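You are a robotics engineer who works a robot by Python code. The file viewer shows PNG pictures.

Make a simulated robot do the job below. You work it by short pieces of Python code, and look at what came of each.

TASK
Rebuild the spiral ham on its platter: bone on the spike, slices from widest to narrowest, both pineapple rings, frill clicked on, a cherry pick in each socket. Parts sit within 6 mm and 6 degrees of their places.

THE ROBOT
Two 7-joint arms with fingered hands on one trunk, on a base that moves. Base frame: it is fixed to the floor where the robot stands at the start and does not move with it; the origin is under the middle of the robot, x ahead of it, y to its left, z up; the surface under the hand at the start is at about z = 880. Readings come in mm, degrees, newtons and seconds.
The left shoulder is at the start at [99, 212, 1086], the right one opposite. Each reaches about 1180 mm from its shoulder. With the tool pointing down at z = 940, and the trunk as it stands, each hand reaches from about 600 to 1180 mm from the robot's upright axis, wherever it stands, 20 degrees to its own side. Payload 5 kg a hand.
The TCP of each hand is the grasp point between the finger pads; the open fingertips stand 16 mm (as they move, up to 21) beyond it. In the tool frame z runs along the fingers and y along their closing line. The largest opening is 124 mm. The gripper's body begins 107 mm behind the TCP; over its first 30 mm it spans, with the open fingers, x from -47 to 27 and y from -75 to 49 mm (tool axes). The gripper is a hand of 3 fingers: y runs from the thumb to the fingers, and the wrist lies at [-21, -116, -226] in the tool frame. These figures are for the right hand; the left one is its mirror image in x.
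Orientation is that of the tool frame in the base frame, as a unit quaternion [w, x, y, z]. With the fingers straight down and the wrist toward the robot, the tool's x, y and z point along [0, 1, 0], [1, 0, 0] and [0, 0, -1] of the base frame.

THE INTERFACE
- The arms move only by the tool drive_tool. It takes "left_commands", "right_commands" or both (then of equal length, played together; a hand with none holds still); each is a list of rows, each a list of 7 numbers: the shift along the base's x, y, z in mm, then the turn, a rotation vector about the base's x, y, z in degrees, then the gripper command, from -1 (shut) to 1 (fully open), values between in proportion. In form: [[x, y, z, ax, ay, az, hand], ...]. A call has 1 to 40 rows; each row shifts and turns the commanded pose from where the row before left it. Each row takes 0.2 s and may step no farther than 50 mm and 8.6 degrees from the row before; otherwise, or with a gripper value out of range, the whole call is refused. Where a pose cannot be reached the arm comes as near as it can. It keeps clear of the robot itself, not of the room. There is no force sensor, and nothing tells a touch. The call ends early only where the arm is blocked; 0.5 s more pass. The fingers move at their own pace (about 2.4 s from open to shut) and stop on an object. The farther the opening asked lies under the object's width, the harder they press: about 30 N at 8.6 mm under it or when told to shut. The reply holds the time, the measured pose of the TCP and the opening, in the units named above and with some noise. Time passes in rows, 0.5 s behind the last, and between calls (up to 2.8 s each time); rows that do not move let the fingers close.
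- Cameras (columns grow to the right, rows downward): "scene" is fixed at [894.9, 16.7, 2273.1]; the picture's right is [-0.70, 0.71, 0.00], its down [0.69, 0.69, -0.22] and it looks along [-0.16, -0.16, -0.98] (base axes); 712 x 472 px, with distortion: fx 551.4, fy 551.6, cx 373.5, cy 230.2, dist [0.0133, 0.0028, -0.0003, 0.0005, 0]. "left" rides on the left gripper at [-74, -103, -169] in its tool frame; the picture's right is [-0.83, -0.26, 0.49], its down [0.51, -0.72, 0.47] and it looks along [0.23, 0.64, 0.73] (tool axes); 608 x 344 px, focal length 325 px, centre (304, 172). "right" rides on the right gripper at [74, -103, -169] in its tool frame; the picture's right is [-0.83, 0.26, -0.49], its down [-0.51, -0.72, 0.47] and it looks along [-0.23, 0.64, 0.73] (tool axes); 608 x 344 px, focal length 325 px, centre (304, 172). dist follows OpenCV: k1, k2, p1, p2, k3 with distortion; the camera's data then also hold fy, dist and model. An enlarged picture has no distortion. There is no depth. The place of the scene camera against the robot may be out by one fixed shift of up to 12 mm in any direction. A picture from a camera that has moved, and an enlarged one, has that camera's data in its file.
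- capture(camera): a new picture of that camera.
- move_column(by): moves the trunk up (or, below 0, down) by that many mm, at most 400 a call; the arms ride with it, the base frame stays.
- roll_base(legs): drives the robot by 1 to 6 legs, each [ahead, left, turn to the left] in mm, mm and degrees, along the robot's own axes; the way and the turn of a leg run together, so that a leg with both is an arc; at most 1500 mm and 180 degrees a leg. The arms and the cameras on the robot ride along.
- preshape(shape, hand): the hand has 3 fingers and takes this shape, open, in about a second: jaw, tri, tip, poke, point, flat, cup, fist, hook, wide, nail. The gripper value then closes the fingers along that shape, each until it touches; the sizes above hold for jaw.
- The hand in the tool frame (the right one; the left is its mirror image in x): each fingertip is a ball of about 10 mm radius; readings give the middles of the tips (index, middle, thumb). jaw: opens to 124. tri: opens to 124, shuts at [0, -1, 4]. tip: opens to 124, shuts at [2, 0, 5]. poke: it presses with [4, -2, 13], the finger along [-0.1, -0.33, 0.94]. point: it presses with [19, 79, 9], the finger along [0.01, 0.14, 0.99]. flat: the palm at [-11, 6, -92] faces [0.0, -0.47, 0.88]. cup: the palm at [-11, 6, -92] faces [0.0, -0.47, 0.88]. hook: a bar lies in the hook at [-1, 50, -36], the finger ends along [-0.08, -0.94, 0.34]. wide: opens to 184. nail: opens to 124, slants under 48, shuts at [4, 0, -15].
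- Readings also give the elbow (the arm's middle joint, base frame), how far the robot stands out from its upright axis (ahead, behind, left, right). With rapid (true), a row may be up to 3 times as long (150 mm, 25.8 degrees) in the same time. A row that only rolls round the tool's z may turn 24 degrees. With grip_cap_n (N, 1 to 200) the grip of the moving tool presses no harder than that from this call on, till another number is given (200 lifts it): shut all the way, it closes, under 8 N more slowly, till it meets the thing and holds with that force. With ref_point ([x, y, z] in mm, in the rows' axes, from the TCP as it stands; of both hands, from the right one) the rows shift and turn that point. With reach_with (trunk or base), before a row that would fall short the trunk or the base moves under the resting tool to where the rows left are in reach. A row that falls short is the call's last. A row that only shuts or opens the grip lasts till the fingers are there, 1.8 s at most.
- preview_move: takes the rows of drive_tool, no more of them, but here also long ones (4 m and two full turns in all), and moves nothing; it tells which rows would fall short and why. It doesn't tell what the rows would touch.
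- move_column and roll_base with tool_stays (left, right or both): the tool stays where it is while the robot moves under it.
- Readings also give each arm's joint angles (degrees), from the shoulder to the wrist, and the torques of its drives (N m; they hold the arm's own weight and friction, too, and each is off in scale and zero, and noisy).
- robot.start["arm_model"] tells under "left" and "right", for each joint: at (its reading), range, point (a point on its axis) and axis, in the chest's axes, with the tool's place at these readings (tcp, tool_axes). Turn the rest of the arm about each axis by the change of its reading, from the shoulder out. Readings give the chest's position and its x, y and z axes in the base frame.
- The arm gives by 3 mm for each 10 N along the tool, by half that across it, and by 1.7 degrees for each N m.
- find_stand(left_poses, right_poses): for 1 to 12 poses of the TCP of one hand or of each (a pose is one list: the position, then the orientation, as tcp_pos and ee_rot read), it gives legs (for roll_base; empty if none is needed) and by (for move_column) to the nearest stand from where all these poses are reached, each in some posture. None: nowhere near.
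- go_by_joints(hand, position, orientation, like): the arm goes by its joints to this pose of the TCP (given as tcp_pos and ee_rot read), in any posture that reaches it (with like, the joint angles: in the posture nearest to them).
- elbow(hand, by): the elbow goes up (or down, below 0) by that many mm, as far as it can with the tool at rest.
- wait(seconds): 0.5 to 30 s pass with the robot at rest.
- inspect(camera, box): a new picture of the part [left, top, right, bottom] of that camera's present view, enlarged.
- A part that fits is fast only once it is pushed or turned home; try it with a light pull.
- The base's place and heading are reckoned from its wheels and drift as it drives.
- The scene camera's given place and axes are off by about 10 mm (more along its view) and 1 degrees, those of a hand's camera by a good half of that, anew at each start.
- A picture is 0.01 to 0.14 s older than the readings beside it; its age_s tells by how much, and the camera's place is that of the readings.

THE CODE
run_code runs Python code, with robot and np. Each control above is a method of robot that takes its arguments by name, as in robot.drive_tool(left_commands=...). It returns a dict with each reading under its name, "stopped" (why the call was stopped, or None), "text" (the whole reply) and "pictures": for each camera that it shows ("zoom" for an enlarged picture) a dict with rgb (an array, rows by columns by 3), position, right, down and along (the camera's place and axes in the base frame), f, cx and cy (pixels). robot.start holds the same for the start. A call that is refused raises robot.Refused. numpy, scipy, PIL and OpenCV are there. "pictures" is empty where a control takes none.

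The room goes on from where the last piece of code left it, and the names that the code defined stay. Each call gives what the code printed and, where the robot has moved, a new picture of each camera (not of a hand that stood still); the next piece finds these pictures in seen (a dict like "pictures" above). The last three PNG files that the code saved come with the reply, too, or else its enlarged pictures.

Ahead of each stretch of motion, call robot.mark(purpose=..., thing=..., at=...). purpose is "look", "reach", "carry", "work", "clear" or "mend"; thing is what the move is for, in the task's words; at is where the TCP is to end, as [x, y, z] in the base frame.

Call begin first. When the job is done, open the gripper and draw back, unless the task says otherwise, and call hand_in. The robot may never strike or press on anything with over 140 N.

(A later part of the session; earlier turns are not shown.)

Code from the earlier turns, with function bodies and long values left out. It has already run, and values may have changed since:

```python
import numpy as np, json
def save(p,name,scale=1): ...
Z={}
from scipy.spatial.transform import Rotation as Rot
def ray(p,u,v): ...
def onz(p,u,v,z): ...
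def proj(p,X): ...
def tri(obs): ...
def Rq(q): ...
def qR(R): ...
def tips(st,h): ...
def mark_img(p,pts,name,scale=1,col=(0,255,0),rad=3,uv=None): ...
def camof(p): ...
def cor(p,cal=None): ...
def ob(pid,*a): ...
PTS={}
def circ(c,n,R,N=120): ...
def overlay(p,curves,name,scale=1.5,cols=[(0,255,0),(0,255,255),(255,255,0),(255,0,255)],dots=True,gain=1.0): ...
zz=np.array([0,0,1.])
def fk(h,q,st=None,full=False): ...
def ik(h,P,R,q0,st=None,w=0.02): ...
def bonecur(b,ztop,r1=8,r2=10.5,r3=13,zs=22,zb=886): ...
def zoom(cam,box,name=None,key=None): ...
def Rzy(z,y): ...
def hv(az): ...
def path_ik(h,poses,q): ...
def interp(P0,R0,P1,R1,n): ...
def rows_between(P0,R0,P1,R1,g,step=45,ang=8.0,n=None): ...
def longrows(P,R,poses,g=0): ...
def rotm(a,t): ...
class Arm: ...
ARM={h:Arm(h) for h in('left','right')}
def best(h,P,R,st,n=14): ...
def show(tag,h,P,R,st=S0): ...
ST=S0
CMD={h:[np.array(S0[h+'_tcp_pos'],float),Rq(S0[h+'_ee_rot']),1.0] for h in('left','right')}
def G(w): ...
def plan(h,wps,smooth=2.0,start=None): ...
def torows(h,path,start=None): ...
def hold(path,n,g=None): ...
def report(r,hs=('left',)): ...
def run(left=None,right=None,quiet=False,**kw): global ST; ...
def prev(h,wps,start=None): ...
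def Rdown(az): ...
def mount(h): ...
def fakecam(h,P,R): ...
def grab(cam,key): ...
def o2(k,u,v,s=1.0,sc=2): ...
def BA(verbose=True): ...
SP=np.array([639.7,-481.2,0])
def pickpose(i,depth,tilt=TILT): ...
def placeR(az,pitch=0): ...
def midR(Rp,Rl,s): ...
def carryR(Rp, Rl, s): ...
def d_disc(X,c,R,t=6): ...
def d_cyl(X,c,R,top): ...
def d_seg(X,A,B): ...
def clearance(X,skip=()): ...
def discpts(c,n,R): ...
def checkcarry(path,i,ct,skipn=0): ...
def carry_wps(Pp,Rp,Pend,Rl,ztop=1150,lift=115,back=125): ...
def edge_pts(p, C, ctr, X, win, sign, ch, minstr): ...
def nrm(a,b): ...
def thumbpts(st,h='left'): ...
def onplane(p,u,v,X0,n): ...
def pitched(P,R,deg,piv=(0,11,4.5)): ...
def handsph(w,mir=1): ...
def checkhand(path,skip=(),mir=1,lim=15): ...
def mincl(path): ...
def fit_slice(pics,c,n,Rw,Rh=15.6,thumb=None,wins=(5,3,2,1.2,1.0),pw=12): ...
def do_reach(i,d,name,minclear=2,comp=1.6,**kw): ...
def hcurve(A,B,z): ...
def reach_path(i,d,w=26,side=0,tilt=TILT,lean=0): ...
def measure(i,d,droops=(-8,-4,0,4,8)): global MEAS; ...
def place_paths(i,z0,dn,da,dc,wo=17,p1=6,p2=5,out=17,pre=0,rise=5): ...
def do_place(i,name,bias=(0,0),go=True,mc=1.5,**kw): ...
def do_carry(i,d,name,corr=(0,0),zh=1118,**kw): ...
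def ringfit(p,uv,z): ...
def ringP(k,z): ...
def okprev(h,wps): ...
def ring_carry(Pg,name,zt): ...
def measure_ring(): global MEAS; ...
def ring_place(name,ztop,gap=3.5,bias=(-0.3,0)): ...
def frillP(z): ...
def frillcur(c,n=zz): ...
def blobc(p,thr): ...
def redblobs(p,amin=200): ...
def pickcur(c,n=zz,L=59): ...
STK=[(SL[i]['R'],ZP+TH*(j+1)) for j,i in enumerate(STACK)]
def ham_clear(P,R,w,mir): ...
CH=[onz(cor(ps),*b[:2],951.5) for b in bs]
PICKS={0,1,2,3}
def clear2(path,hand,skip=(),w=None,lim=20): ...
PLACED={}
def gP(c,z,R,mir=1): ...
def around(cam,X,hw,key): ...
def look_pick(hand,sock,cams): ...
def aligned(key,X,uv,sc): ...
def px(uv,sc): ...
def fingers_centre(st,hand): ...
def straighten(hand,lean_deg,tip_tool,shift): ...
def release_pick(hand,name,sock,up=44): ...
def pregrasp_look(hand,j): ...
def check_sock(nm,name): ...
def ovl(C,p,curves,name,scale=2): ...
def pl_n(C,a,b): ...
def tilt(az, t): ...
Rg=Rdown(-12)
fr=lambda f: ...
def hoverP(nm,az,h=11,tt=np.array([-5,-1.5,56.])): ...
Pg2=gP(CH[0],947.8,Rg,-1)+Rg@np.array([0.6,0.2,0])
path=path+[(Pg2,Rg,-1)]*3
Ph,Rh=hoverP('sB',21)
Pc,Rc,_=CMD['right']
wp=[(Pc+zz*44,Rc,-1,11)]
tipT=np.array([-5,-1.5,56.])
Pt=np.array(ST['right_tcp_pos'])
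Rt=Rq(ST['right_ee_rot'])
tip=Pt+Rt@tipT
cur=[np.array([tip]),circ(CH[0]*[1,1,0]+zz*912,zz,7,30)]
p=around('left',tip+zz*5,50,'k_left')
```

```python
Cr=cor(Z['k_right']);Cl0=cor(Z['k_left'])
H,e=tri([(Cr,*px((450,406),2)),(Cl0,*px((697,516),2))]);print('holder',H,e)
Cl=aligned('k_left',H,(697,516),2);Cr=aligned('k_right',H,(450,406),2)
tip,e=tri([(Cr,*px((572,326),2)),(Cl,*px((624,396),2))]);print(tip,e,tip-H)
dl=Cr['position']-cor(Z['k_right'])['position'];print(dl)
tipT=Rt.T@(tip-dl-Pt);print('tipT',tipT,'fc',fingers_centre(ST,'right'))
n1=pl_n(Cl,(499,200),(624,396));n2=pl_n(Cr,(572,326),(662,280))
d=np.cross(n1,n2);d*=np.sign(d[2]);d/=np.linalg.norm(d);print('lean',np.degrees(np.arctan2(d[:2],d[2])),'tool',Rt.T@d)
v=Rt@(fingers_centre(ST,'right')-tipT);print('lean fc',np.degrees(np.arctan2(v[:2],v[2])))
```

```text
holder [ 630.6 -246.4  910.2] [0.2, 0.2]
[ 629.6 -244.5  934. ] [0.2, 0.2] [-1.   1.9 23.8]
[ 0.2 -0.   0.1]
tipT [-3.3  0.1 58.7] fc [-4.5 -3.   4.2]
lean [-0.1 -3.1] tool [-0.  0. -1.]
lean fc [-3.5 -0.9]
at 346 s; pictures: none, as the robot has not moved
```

```python
tipT=np.array([-3.1,-0.3,57.8]);stickT=np.array([-0.045,0,-1]);stickT/=np.linalg.norm(stickT)
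def hover2(nm,az,h=11):
    R=Rdown(az);v=R@stickT;R=Rot.from_rotvec(np.cross(v,zz)).as_matrix()@R
    return PTS[nm]+zz*h-R@tipT,R
Ph,Rh=hover2('sB',21);print(Ph,Rh[:,2])
PICKS.discard(0)
Pc,Rc,_=CMD['right']
wp=[(np.array([660,-275,1040.]),Rdown(-9),-1,36),(np.array([735,-380,1055.]),Rdown(2),-1,38),(np.array([756,-490,1050.]),Rdown(13),-1,38),(Ph+np.array([14,-6,30]),Rh,-1,34),(Ph,Rh,-1,14)]
pp=plan('right',wp);print(len(pp),clear2(pp,'right',w=6,lim=70),clear2([(Ph-zz*33,Rh,-1)],'right',w=6,lim=70),clear2([(Ph-zz*33,Rh,G(40))],'right',lim=70))
def tipclear(pp):
    out={}
    for P,R,g in pp:
        X=np.array([P+R@tipT*f for f in(1,.7,.4)])
        d={'ham':min(d_cyl(X,SP,r+3,z).min() for r,z in STK+[(36,1054),(22,1109)])}
        for nm,c in PLACED.items(): d[nm]=d_cyl(X,c,10,973).min()
        for j in PICKS: d[j]=d_cyl(X,CH[j],10,959).min()
        for k,v in d.items(): out[k]=round(min(out.get(k,1e9),float(v)),1)
    return out
print(tipclear(pp))
okprev('right',wp)
c=clear2(pp,'right',w=6,lim=70);assert c['ham'][0]>8 and min(tipclear(pp).values())>12
run(right=pp)
look_pick('right','sB',['right','scene'])
```

```text
[ 698.2 -573.4  992.4] [ 0. -0. -1.]
16 {'ham': (19.7, 8), 'pick1': (38.9, 0), 'sA': (65.3, 7)} {'ham': (12.1, 0)} {'ham': (15.5, 0)}
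{'ham': 24.1, 'sA': 23.3, 'sC': 117.6, 1: 42.6}
every row is in reach
t 349.8 stopped None chest [82.4, 0.2, 1100.5]
right tcp [ 697.7 -574.4  993.1] err [-0.5 -1.   0.7] rot err [ 0.1 -0.2 -0.1] w 3.9
   q [13.6, 97.8, 31.4, 98.1, 102.1, -60.6, -10.3] elbow [159.8, -681.0, 1154.3] tips [[8.4, 8.0, 4.3], [-15.3, 9.6, 5.0], [1.5, -17.3, 4.3]]
   tq [24.28, 28.23, 13.68, -5.07, 0.76, 1.7, -0.3]
nominal tip [ 699.6 -579.7  935.5] socket [ 700.  -578.8  923.8]
at 350 s; pictures: scene, right, a.png, b.png
```

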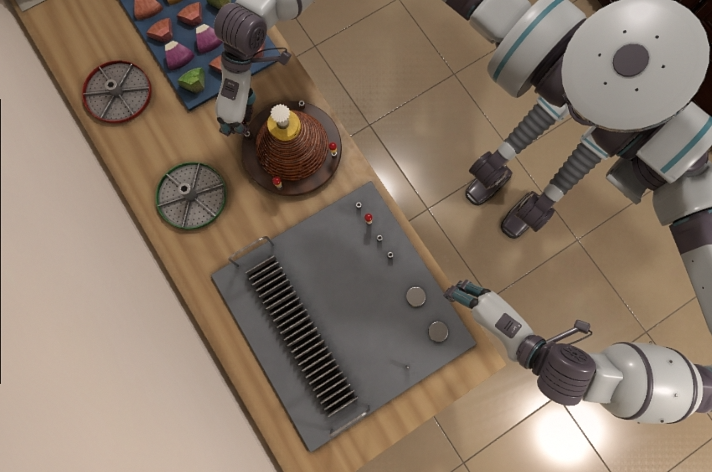

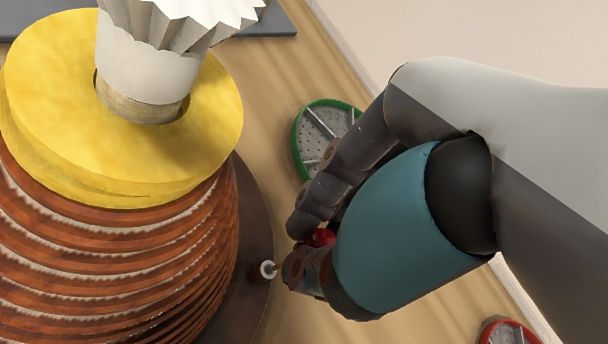

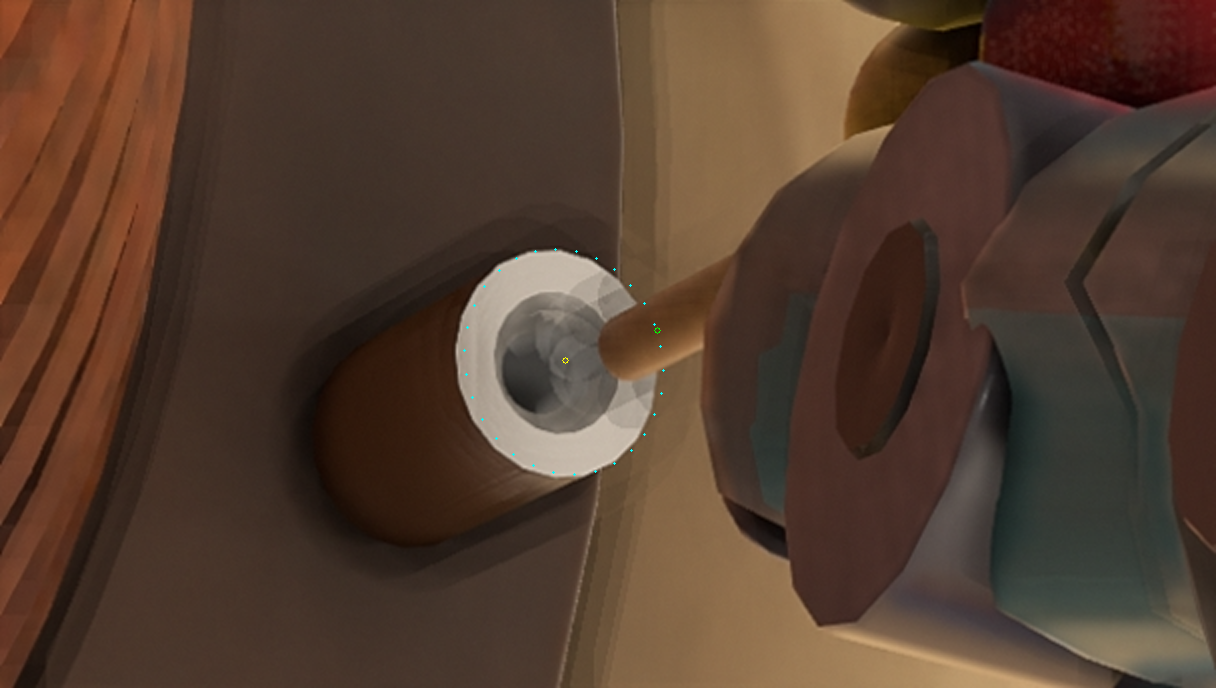

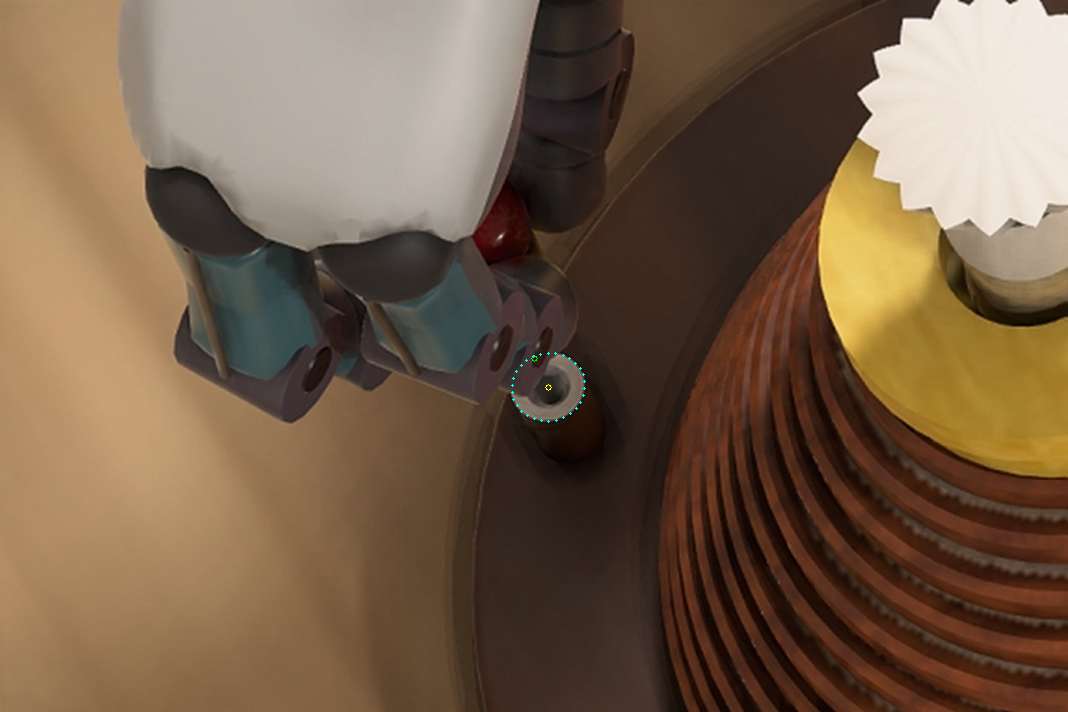

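```python
Cold=Cr;Cn=cor(Z['k_right'])
def camdir(C,uv):
    u,v=px(uv,2);return np.array([(u-C['cx'])/C['f'],(v-C['cy'])/C['f']])
print(camdir(Cold,(572,326))*262,camdir(Cn,(624,349))*262)
Pt=np.array(ST['right_tcp_pos']);Rt=Rq(ST['right_ee_rot'])
print('cam in tool',Rt.T@(Cn['position']-Pt),Rt.T@Cn['along'],Rt.T@Cn['right'])
S=PTS['sB'];Ca=aligned('k_right',S,(556,363),2);print('dl',Ca['position']-Cn['position'])
o,d=ray(Ca,*px((624,349),2))
for dist in (259,260,261,262,263,264): print(dist,o+d*dist-S,Rt.T@(Cn['position']+d*dist-Pt))
print('range to socket',np.linalg.norm(S-o))
# socket size check
a=ray(Ca,*px((545,250),2))[1];b=ray(Ca,*px((567,477),2))[1];print('dia',np.linalg.norm(a-b)*np.linalg.norm(S-o))
a=ray(Cold,*px((440,298),2))[1];b=ray(Cold,*px((460,516),2))[1];print('dia holder',np.linalg.norm(a-b)*np.linalg.norm(H-Cold['position']))
```

```text
[-24.2  78.1] [-23.9  77.6]
cam in tool [  72.3  -98.  -162.5] [-0.2  0.6  0.7] [-0.8  0.3 -0.5]
dl [ 0.4 -0.2  0.3]
259 [ 1.3 -1.7  5.2] [-3.8  0.6 64.6]
260 [ 1.8 -1.8  4.4] [-4.1  1.  65.5]
261 [ 2.3 -2.   3.5] [-4.4  1.4 66.4]
262 [ 2.7 -2.2  2.7] [-4.7  1.8 67.2]
263 [ 3.2 -2.4  1.8] [-4.9  2.2 68.1]
264 [ 3.7 -2.5  0.9] [-5.2  2.5 69. ]
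range to socket 262.6384950753813
dia 13.866810395067208
dia holder 13.84469757050652
at 350 s; pictures: none, as the robot has not moved
```

```python
dt=np.linalg.norm(tip-Cold['position']);print(dt)
off=o+d*dt-S;print(off)
r=robot.capture(camera='right');print(r['right_tcp_pos'] if 'right_tcp_pos' in r else r.keys(),Pt,CMD['right'][0])
```

```text
252.19870128893558
[-1.9 -0.5 11.1]
dict_keys(['stopped', 'text', 'taken', 'pictures']) [ 697.7 -574.4  993.1] [ 698.2 -573.4  992.4]
at 350 s; pictures: none, as the robot has not moved
```

```python
Pc,Rc,_=CMD['right'];P1=Pc+np.array([1.6,0.1,-7.6])
okprev('right',[(P1,Rc,-1)])
run(right=plan('right',[(P1,Rc,-1,3.5)],smooth=1))
look_pick('right','sB',['right','scene'])
```

```text
every row is in reach
t 350.9 stopped None chest [82.4, 0.1, 1100.5]
right tcp [ 699.5 -572.2  984.5] err [-0.3  1.1 -0.3] rot err [ 0.1 -0.2 -0.1] w 4.0
   q [13.0, 97.9, 31.0, 98.3, 101.9, -59.6, -10.1] elbow [153.7, -683.2, 1155.0] tips [[8.4, 8.0, 4.3], [-15.3, 9.6, 5.0], [1.5, -17.3, 4.3]]
   tq [25.05, 27.64, 13.64, -4.82, 0.47, 1.99, -0.34]
nominal tip [ 701.4 -577.5  926.9] socket [ 700.  -578.8  923.8]
at 351 s; pictures: scene, right, a.png, b.png
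```

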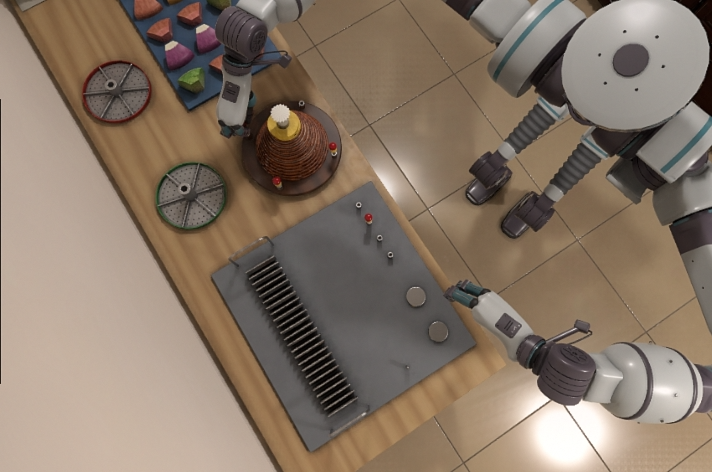

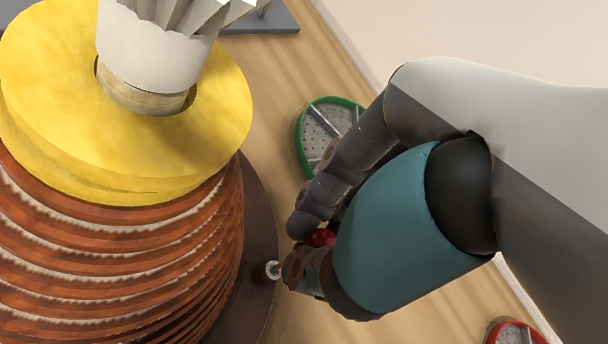

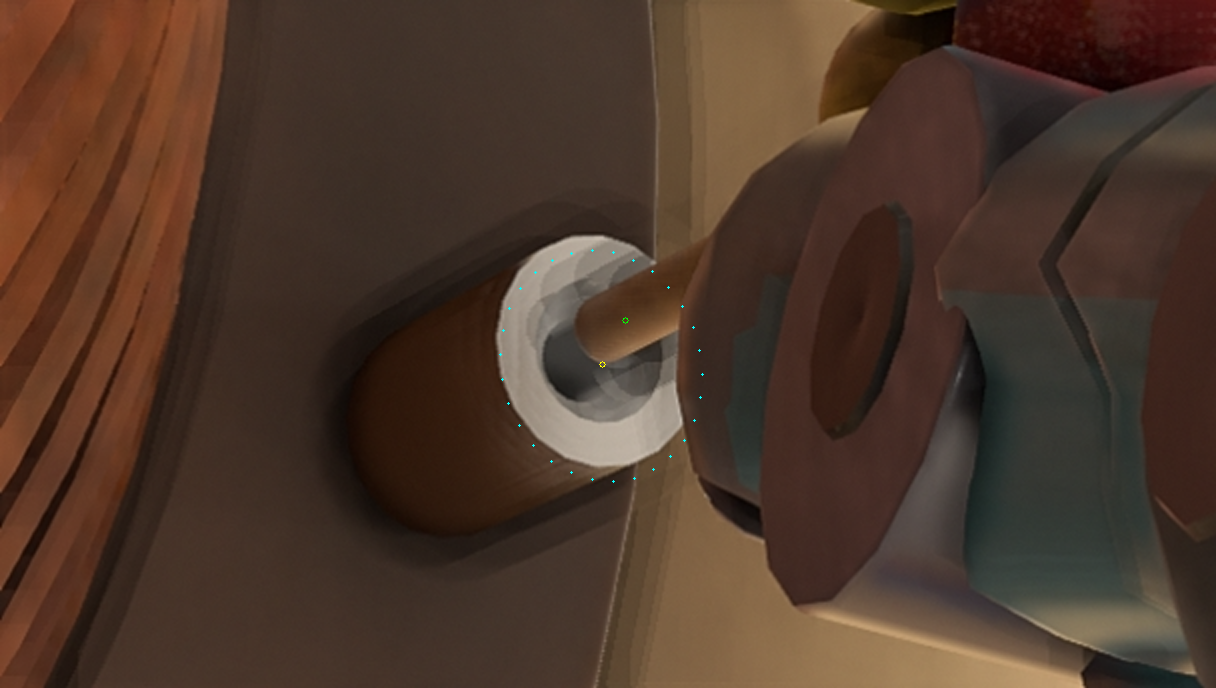

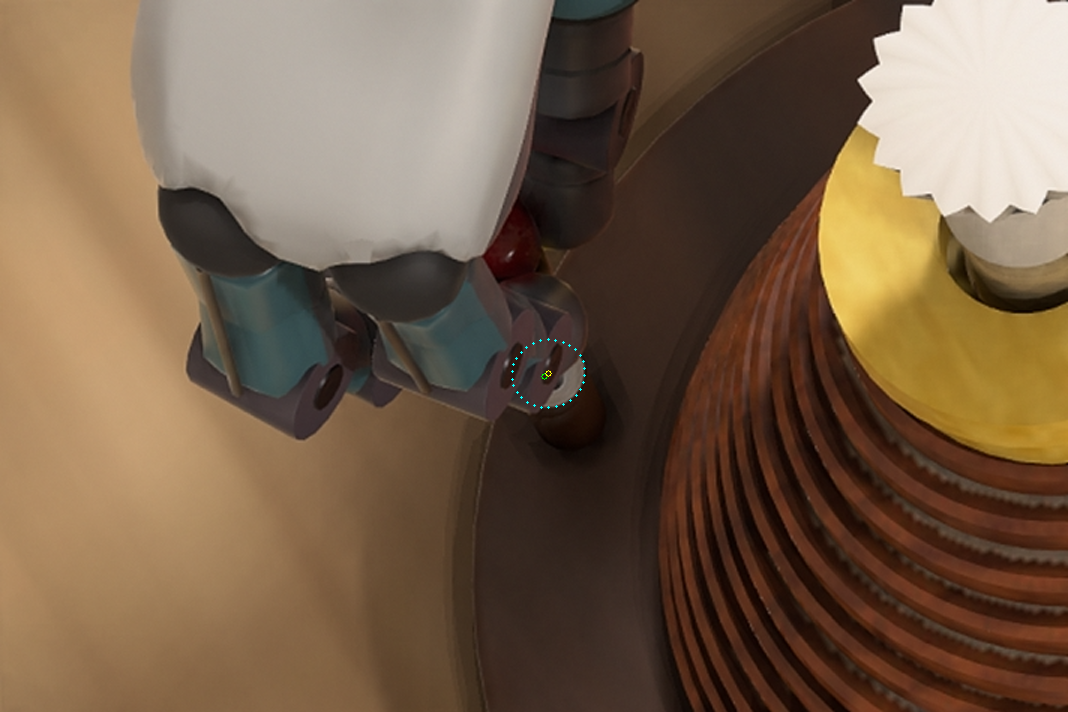

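```python
Ca=aligned('k_right',S,(598,351),2);o,d=ray(Ca,*px((601,331),2));print(o+d*dt-S)
```

```text
[-0.3  1.2  2.5]
at 351 s; pictures: none, as the robot has not moved
```

```python
Pc,Rc,_=CMD['right']
wp=[(Pc+np.array([0.1,-0.8,-4.0]),Rc,-1,4.5),(Pc+np.array([0.1,-0.8,-25.6]),Rc,-1,4.5)]
okprev('right',wp)
run(right=hold(plan('right',wp,smooth=1),1))
look_pick('right','sB',['right'])
```

```text
every row is in reach
t 352.6 stopped None chest [82.5, 0.2, 1100.5]
right tcp [ 699.6 -573.5  960.2] err [-0.3  0.6  1. ] rot err [ 0.1 -0.2 -0.1] w 3.8
   q [11.8, 97.1, 29.9, 98.8, 100.9, -57.4, -10.3] elbow [159.2, -681.0, 1148.1] tips [[8.4, 8.0, 4.3], [-15.3, 9.6, 5.0], [1.5, -17.3, 4.3]]
   tq [26.22, 26.43, 14.33, -4.35, 0.72, 1.74, -0.29]
nominal tip [ 701.5 -578.8  902.6] socket [ 700.  -578.8  923.8]
at 353 s; pictures: scene, right, a.png
```

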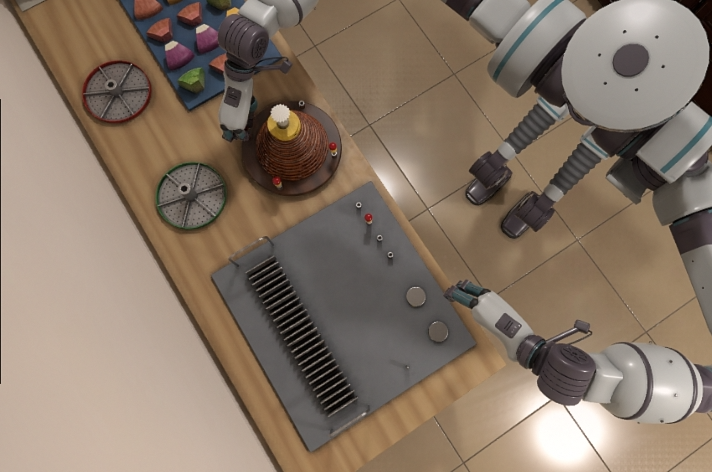

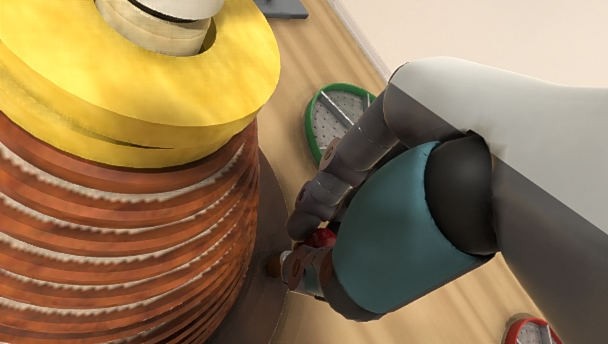

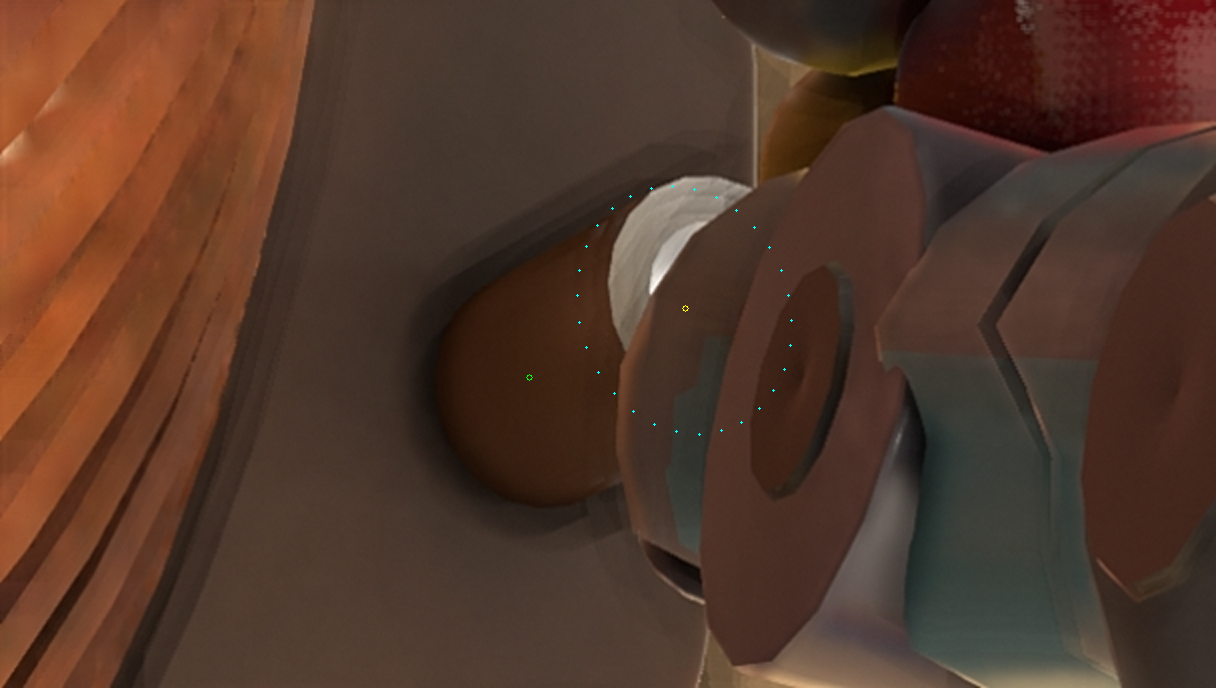

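```python
Pc,Rc,_=CMD['right']
robot.mark(purpose='work',thing='third cherry pick',at=list(map(float,Pc-zz*2)))
run(right=[(Pc-zz*2,Rc,-1)])
look_pick('right','sB',['right'])
```

```text
t 353.0 stopped None chest [82.3, 0.3, 1100.6]
right tcp [ 701.2 -572.2  958.3] err [1.3 1.9 1.1] rot err [ 0.1 -0.2 -0.1] w 4.1
   q [11.7, 97.2, 29.8, 98.8, 100.9, -57.2, -10.3] elbow [157.8, -683.9, 1148.5] tips [[8.4, 8.0, 4.3], [-15.3, 9.6, 5.0], [0.6, -17.1, 3.7]]
   tq [23.22, 26.75, 12.91, -4.7, 0.56, 1.65, -0.12]
nominal tip [ 703.1 -577.5  900.7] socket [ 700.  -578.8  923.8]
at 353 s; pictures: scene, a.png
```

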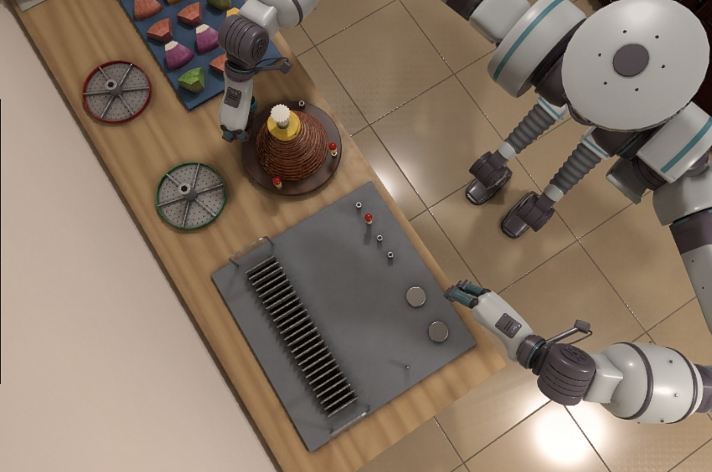

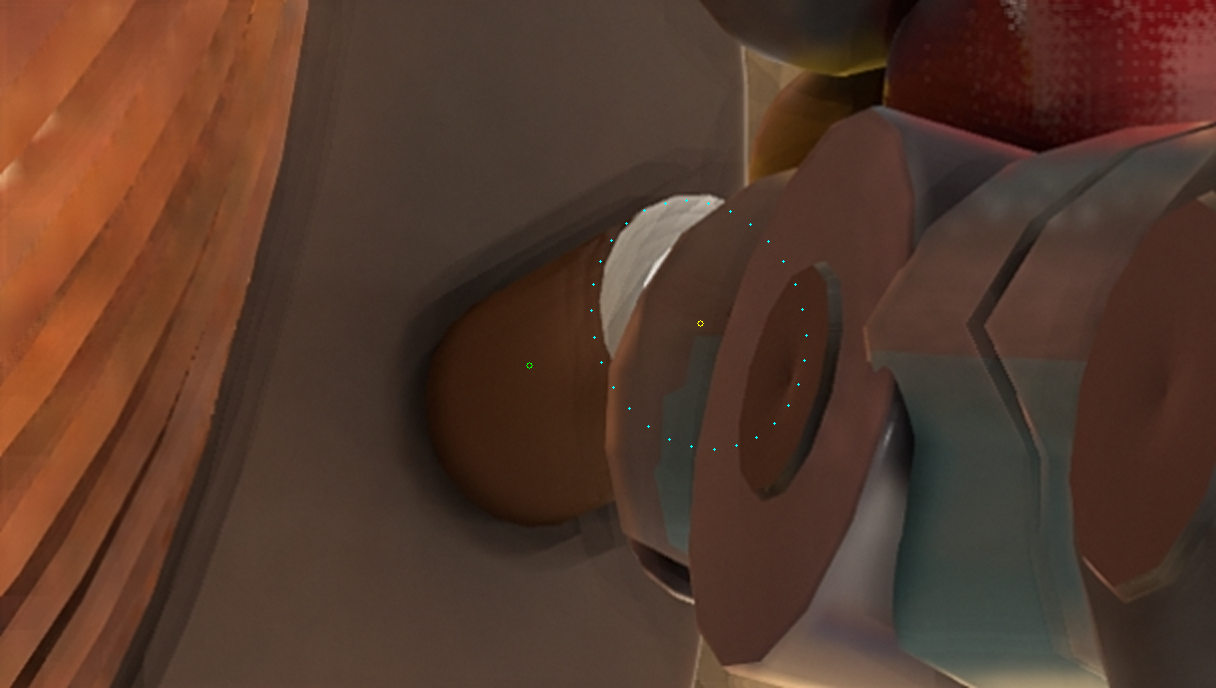

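```python
release_pick('right','third cherry pick','sB')
p=around('right',PTS['sB']+zz*22,70,'tmp');overlay(p,pickcur(PTS['sB']*[1,1,0]+zz*962.5)+[circ(PTS['sB'],zz,7,30)],'a.png',1.6)
Rg=Rdown(-35);Pg=gP(CH[1]+[0.7,0.3,0],982,Rg,-1)+Rg@np.array([0.6,0,0])
Pc,Rc,_=CMD['right']
wr=[(Pc+np.array([18,-4,30]),Rdown(19),G(40),30),(np.array([762,-490,1048.]),Rdown(10),G(40)),(np.array([738,-370,1045.]),Rdown(-6),G(40)),(Pg+np.array([8,-12,28]),Rg,G(40)),(Pg,Rg,G(40),20)]
pr_=plan('right',wr);print(len(pr_),clear2(pr_,'right',lim=70));print(prev('right',wr))
```

```text
15 {'ham': (21.2, 4), 'pick1': (17.5, 14), 'sA': (61.9, 5), 'sB': (26.3, 0)}
every row is in reach
at 356 s; pictures: scene, right, a.png
```

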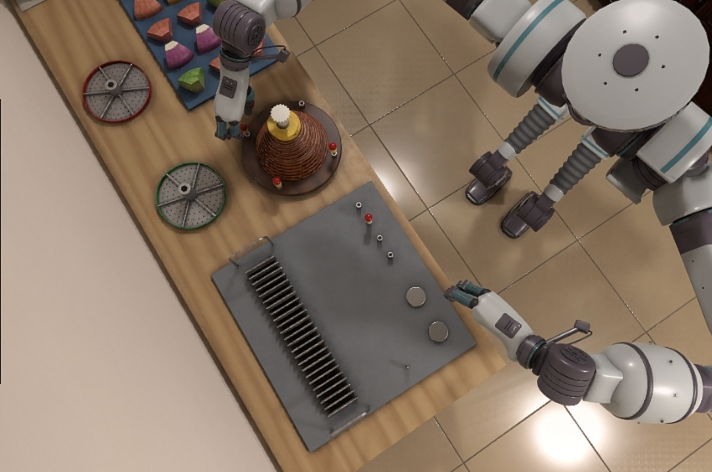

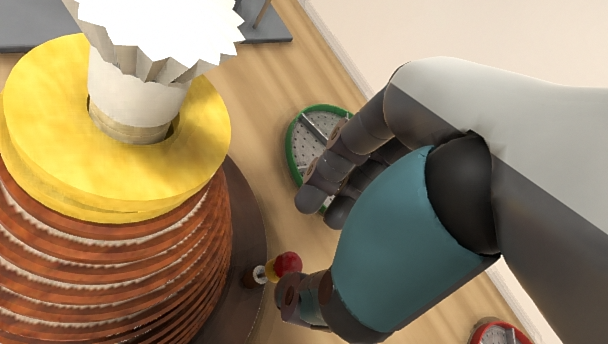

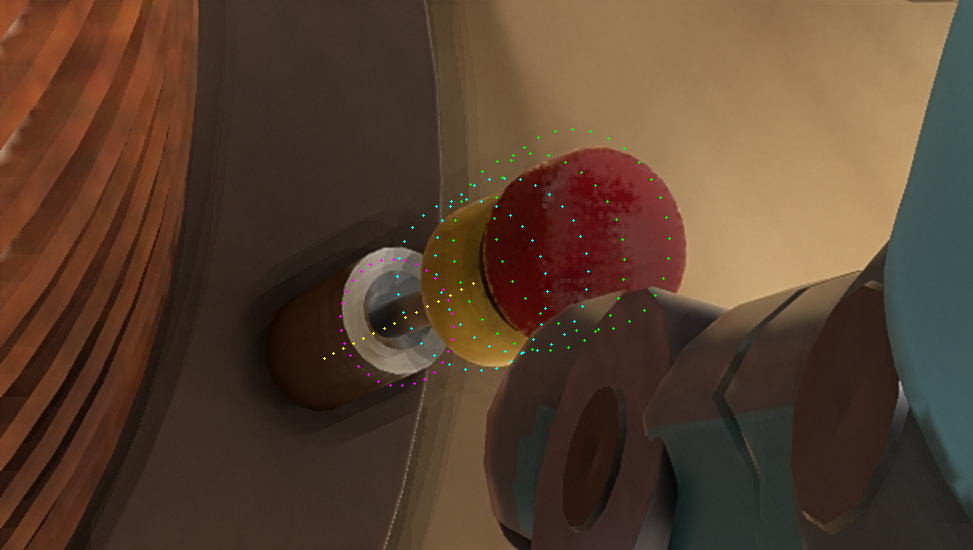

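```python
Z['sB_r']=Z['tmp']
okprev('right',wr)
robot.mark(purpose='reach',thing='fourth cherry pick',at=list(map(float,Pg-zz*34.2)))
run(right=pr_)
pregrasp_look('right',1)
check_sock('sB','b.png');Z['sB_s']=Z['tmp']
```

```text
every row is in reach
t 359.4 stopped None chest [83.2, -0.2, 1103.4]
right tcp [ 647.1 -195.3  981.6] err [-0.5 -1.7 -0.4] rot err [0.1 0.1 0.2] w 39.2
   q [-3.3, 137.5, 48.0, 129.1, 80.5, -78.9, 113.4] elbow [351.6, -513.0, 1363.0] tips [[8.2, 29.0, 5.1], [-14.9, 30.3, 4.8], [0.1, -31.3, 3.9]]
   tq [36.02, 7.82, 9.48, -9.56, -0.68, 0.02, -0.28]
model in tool [-3.9 -2.5 30.1]
blob [ 299.  176. 7310.] [-3.4 -3.4 30.1]
at 359 s; pictures: scene, right, a.png, b.png
```

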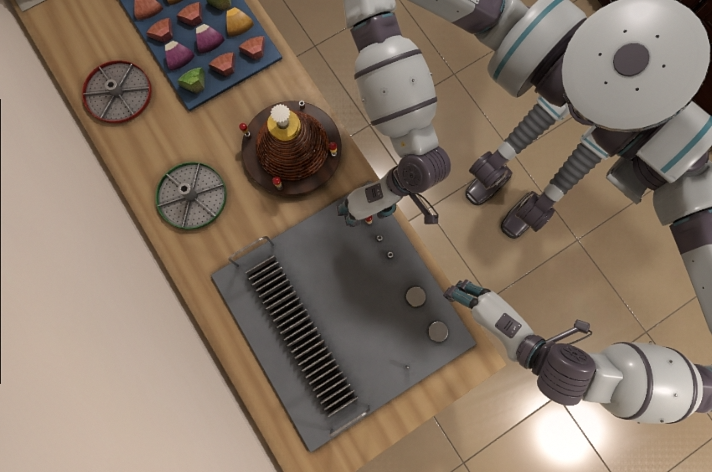

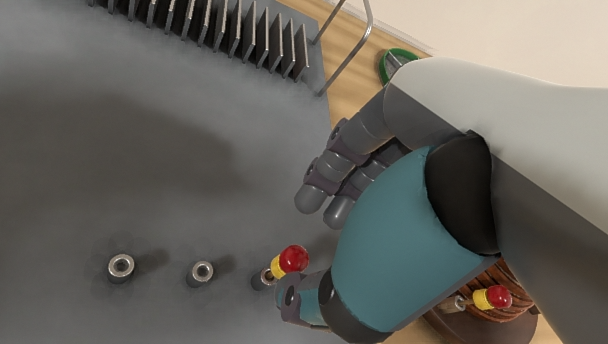

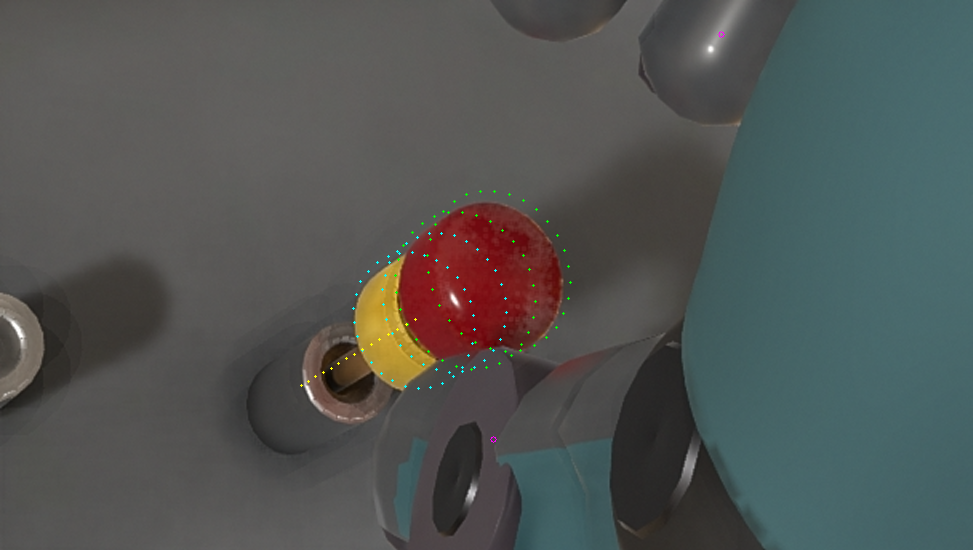

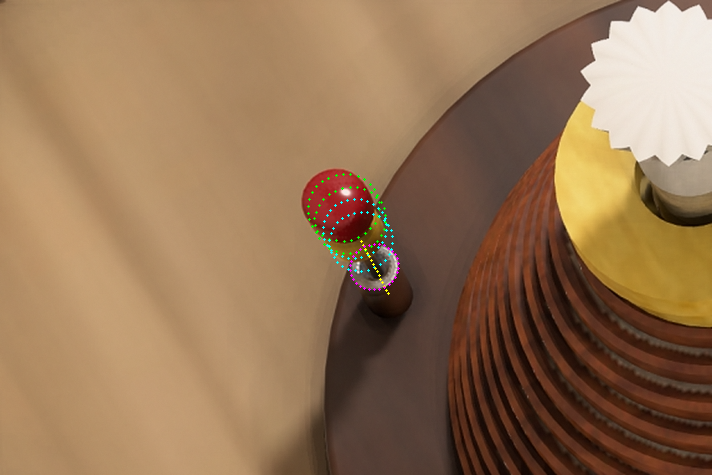

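```python
Pg2=CMD['right'][0]+Rg@np.array([0.4,-1.2,0]);Pg2[2]=947.8
wp=[(Pg2,Rg,G(34),11)];okprev('right',wp)
run(right=plan('right',wp,smooth=1.2)+[(Pg2,Rg,-1)]*3,grip_cap_n=10)
p=around('left',CH[1]-zz*10,50,'tmp');overlay(p,pickcur(CH[1])+[tips(ST,'right')],'b.png',1.6)
```

```text
every row is in reach
t 362.8 stopped None chest [82.2, 0.6, 1099.7]
right tcp [ 646.3 -192.7  947.1] err [-0.5 -0.1 -0.7] rot err [0.  0.  0.3] w 7.2
   q [-8.4, 136.7, 49.7, 130.1, 76.2, -80.2, 116.0] elbow [372.1, -519.2, 1334.6] tips [[8.3, 8.4, 3.9], [-16.2, 13.8, 5.3], [1.2, -14.6, 3.6]]
   tq [37.03, 7.27, 9.98, -8.68, -0.85, 0.07, -0.5]
at 363 s; pictures: scene, right, b.png
```

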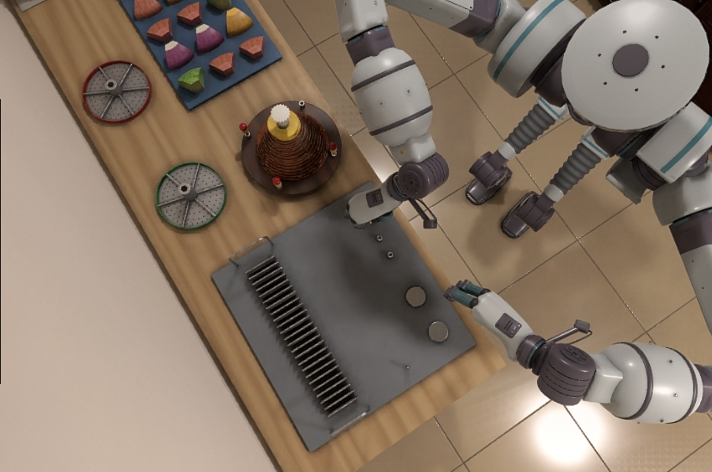

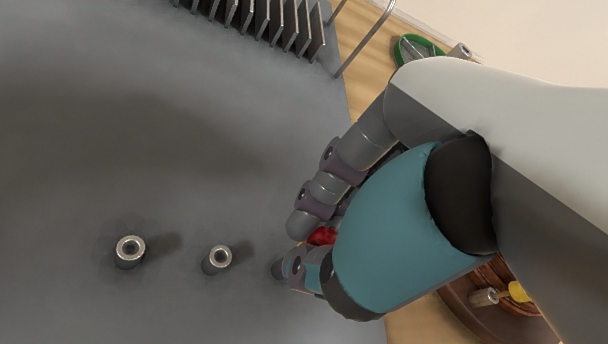

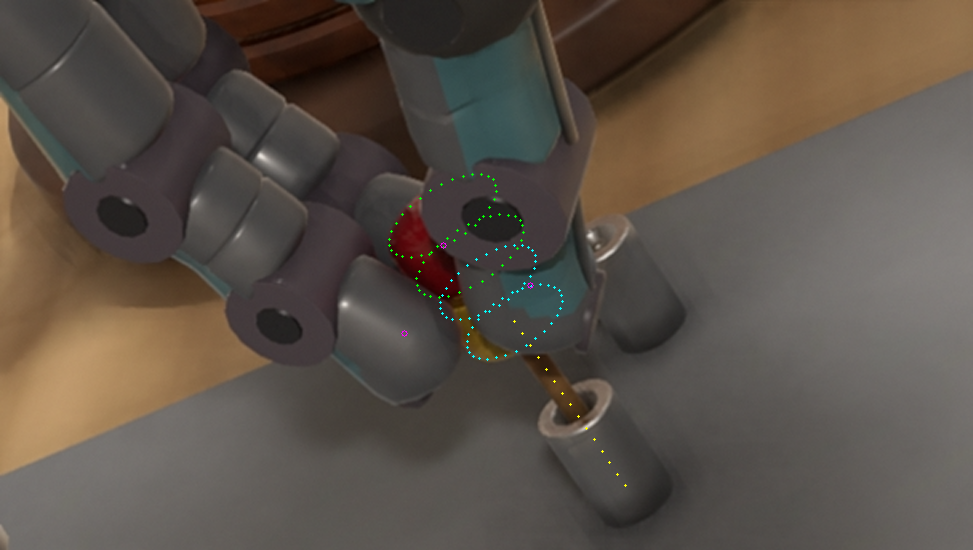

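```python
Ph,Rh=hoverP('sD',-64)
robot.mark(purpose='carry',thing='fourth cherry pick',at=list(map(float,Ph-zz*33)))
Pc,Rc,_=CMD['right']
wp=[(Pc+zz*44,Rc,-1,11)];okprev('right',wp)
run(right=plan('right',wp,smooth=1.2))
tipT=np.array([-4,-1.,57.]);Pt=np.array(ST['right_tcp_pos']);Rt=Rq(ST['right_ee_rot']);tip=Pt+Rt@tipT
cur=[np.array([tip]),circ(CH[1]*[1,1,0]+zz*911,zz,7,30)]
p=around('right',tip,50,'k_right');overlay(p,cur,'a.png',2)
p=around('left',tip+zz*8,60,'k_left');overlay(p,cur,'b.png',2)
```

```text
every row is in reach
t 364.3 stopped None chest [82.9, 0.8, 1101.8]
right tcp [ 646.7 -193.6  991.7] err [-0.1 -1.  -0.1] rot err [ 0.2 -0.   0.2] w 7.8
   q [-5.2, 135.8, 51.9, 128.7, 80.6, -82.0, 112.1] elbow [353.6, -524.5, 1347.3] tips [[8.7, 7.2, 4.0], [-15.1, 12.9, 4.9], [1.2, -14.6, 3.6]]
   tq [35.03, 7.87, 9.01, -10.09, -0.85, -0.11, -0.38]
at 364 s; pictures: scene, right, a.png, b.png
```

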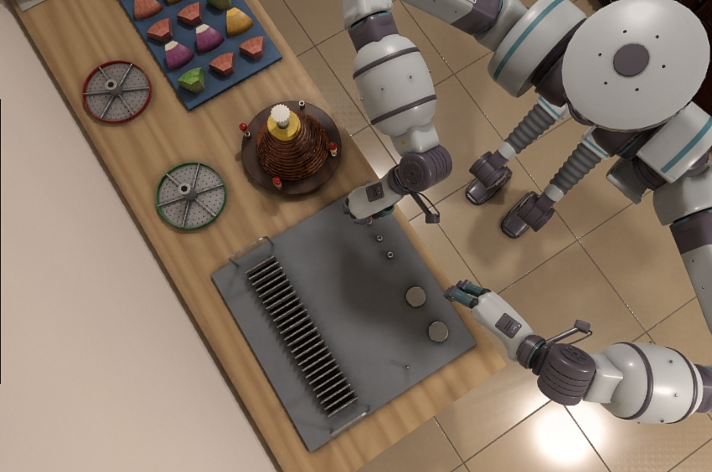

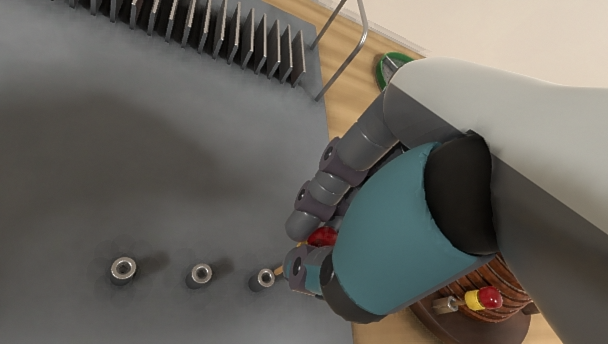

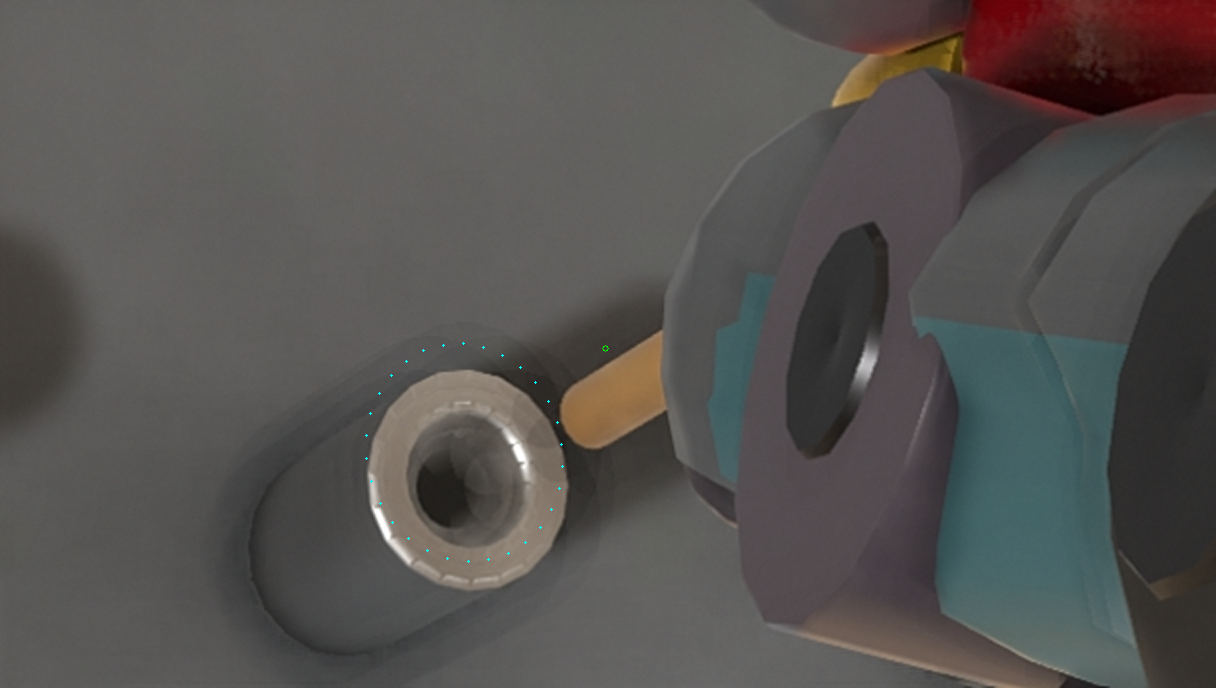

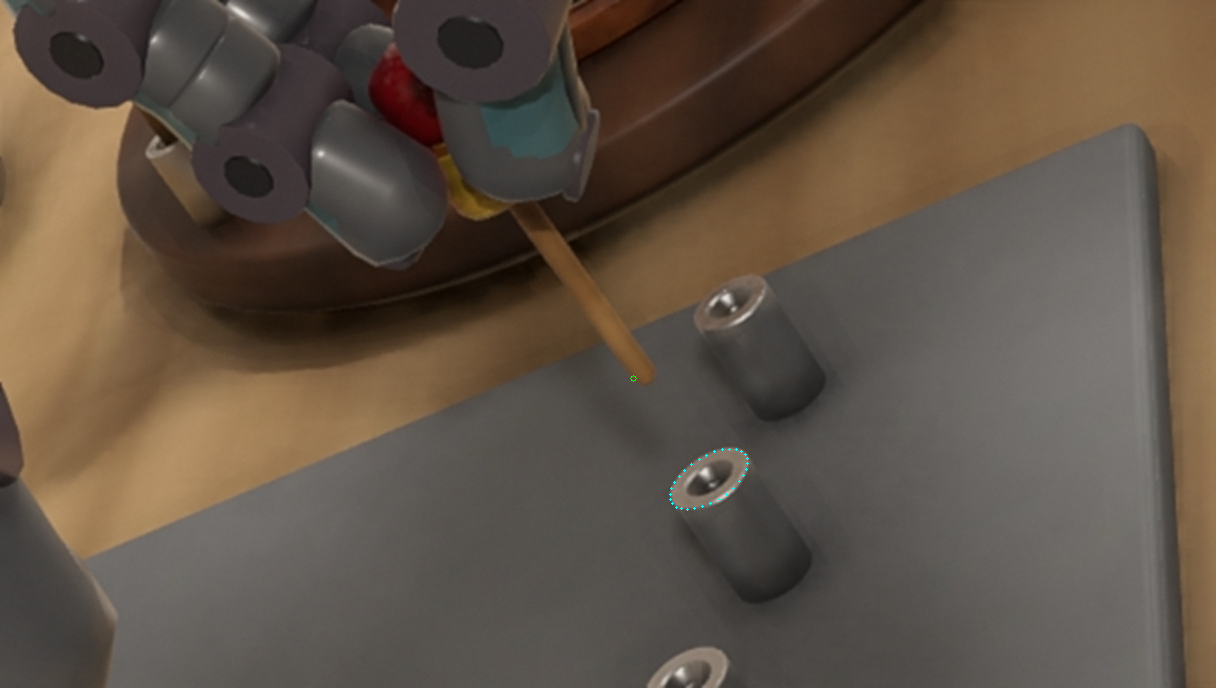

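```python
Cr=cor(Z['k_right']);Cl0=cor(Z['k_left'])
H,e=tri([(Cr,*px((468,480),2)),(Cl0,*px((709,479),2))]);print('holder',H,e)
a=ray(Cr,*px((460,370),2))[1];b=ray(Cr,*px((477,590),2))[1];print('dia holder',np.linalg.norm(a-b)*np.linalg.norm(H-Cr['position']))
Cl=aligned('k_left',H,(709,479),2);Cr=aligned('k_right',H,(468,480),2)
tip,e=tri([(Cr,*px((587,417),2)),(Cl,*px((644,375),2))]);print(tip,e,tip-H)
dl=Cr['position']-cor(Z['k_right'])['position'];print(dl)
tipT=Rt.T@(tip-dl-Pt);print('tipT',tipT,'fc',fingers_centre(ST,'right'));dt=np.linalg.norm(tip-Cr['position']);print(dt)
n1=pl_n(Cl,(527,210),(644,375))
for q in ((663,371),(663,373)):
    n2=pl_n(Cr,(587,417),q)
    d=np.cross(n1,n2);d*=np.sign(d[2]);d/=np.linalg.norm(d);print('lean',np.degrees(np.arctan2(d[:2],d[2])),'tool',100*Rt.T@d)
v=Rt@(fingers_centre(ST,'right')-tipT);print('lean fc',np.degrees(np.arctan2(v[:2],v[2])),100*Rt.T@v/np.linalg.norm(v))
```

```text
holder [ 641.8 -196.7  911.1] [0.9, 0.9]
dia holder 13.784221929316931
[ 640.5 -193.3  935.7] [0.0, 0.0] [-1.3  3.3 24.6]
[0.9 0.1 0.1]
tipT [-4.  -5.8 56.1] fc [-5.6 -0.1  4.2]
248.45747005964486
lean [ 1.6 -2.7] tool [ -2.    4.8 -99.9]
lean [ 2.5 -7.8] tool [ -8.4  11.3 -99. ]
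lean fc [ 4.2 -5.2] [ -3.1  11.  -99.3]
at 364 s; pictures: none, as the robot has not moved
```

```python
def pickmodel(tip,d):
    base=pickcur(np.zeros(3))
    Rm=Rot.from_rotvec(np.cross(zz,d)).as_matrix()
    return [tip+(c+zz*60.)@Rm.T for c in base]
fcw=Pt+dl+Rt@fingers_centre(ST,'right')
n2=np.cross(tip-Cr['position'],fcw-Cr['position']);d=np.cross(n1,n2);d*=np.sign(d[2]);d/=np.linalg.norm(d);print(np.degrees(np.arctan2(d[:2],d[2])),100*Rt.T@d)
ovl(Cr,Z['k_right'],pickmodel(tip,d)+[np.linspace(tip,tip+d*40,20)],'a.png');ovl(Cl,Z['k_left'],pickmodel(tip,d)+[np.linspace(tip,tip+d*40,20)],'b.png')
```

```text
[-0.   6.1] [  8.9  -6.2 -99.4]
at 364 s; pictures: a.png, b.png
```

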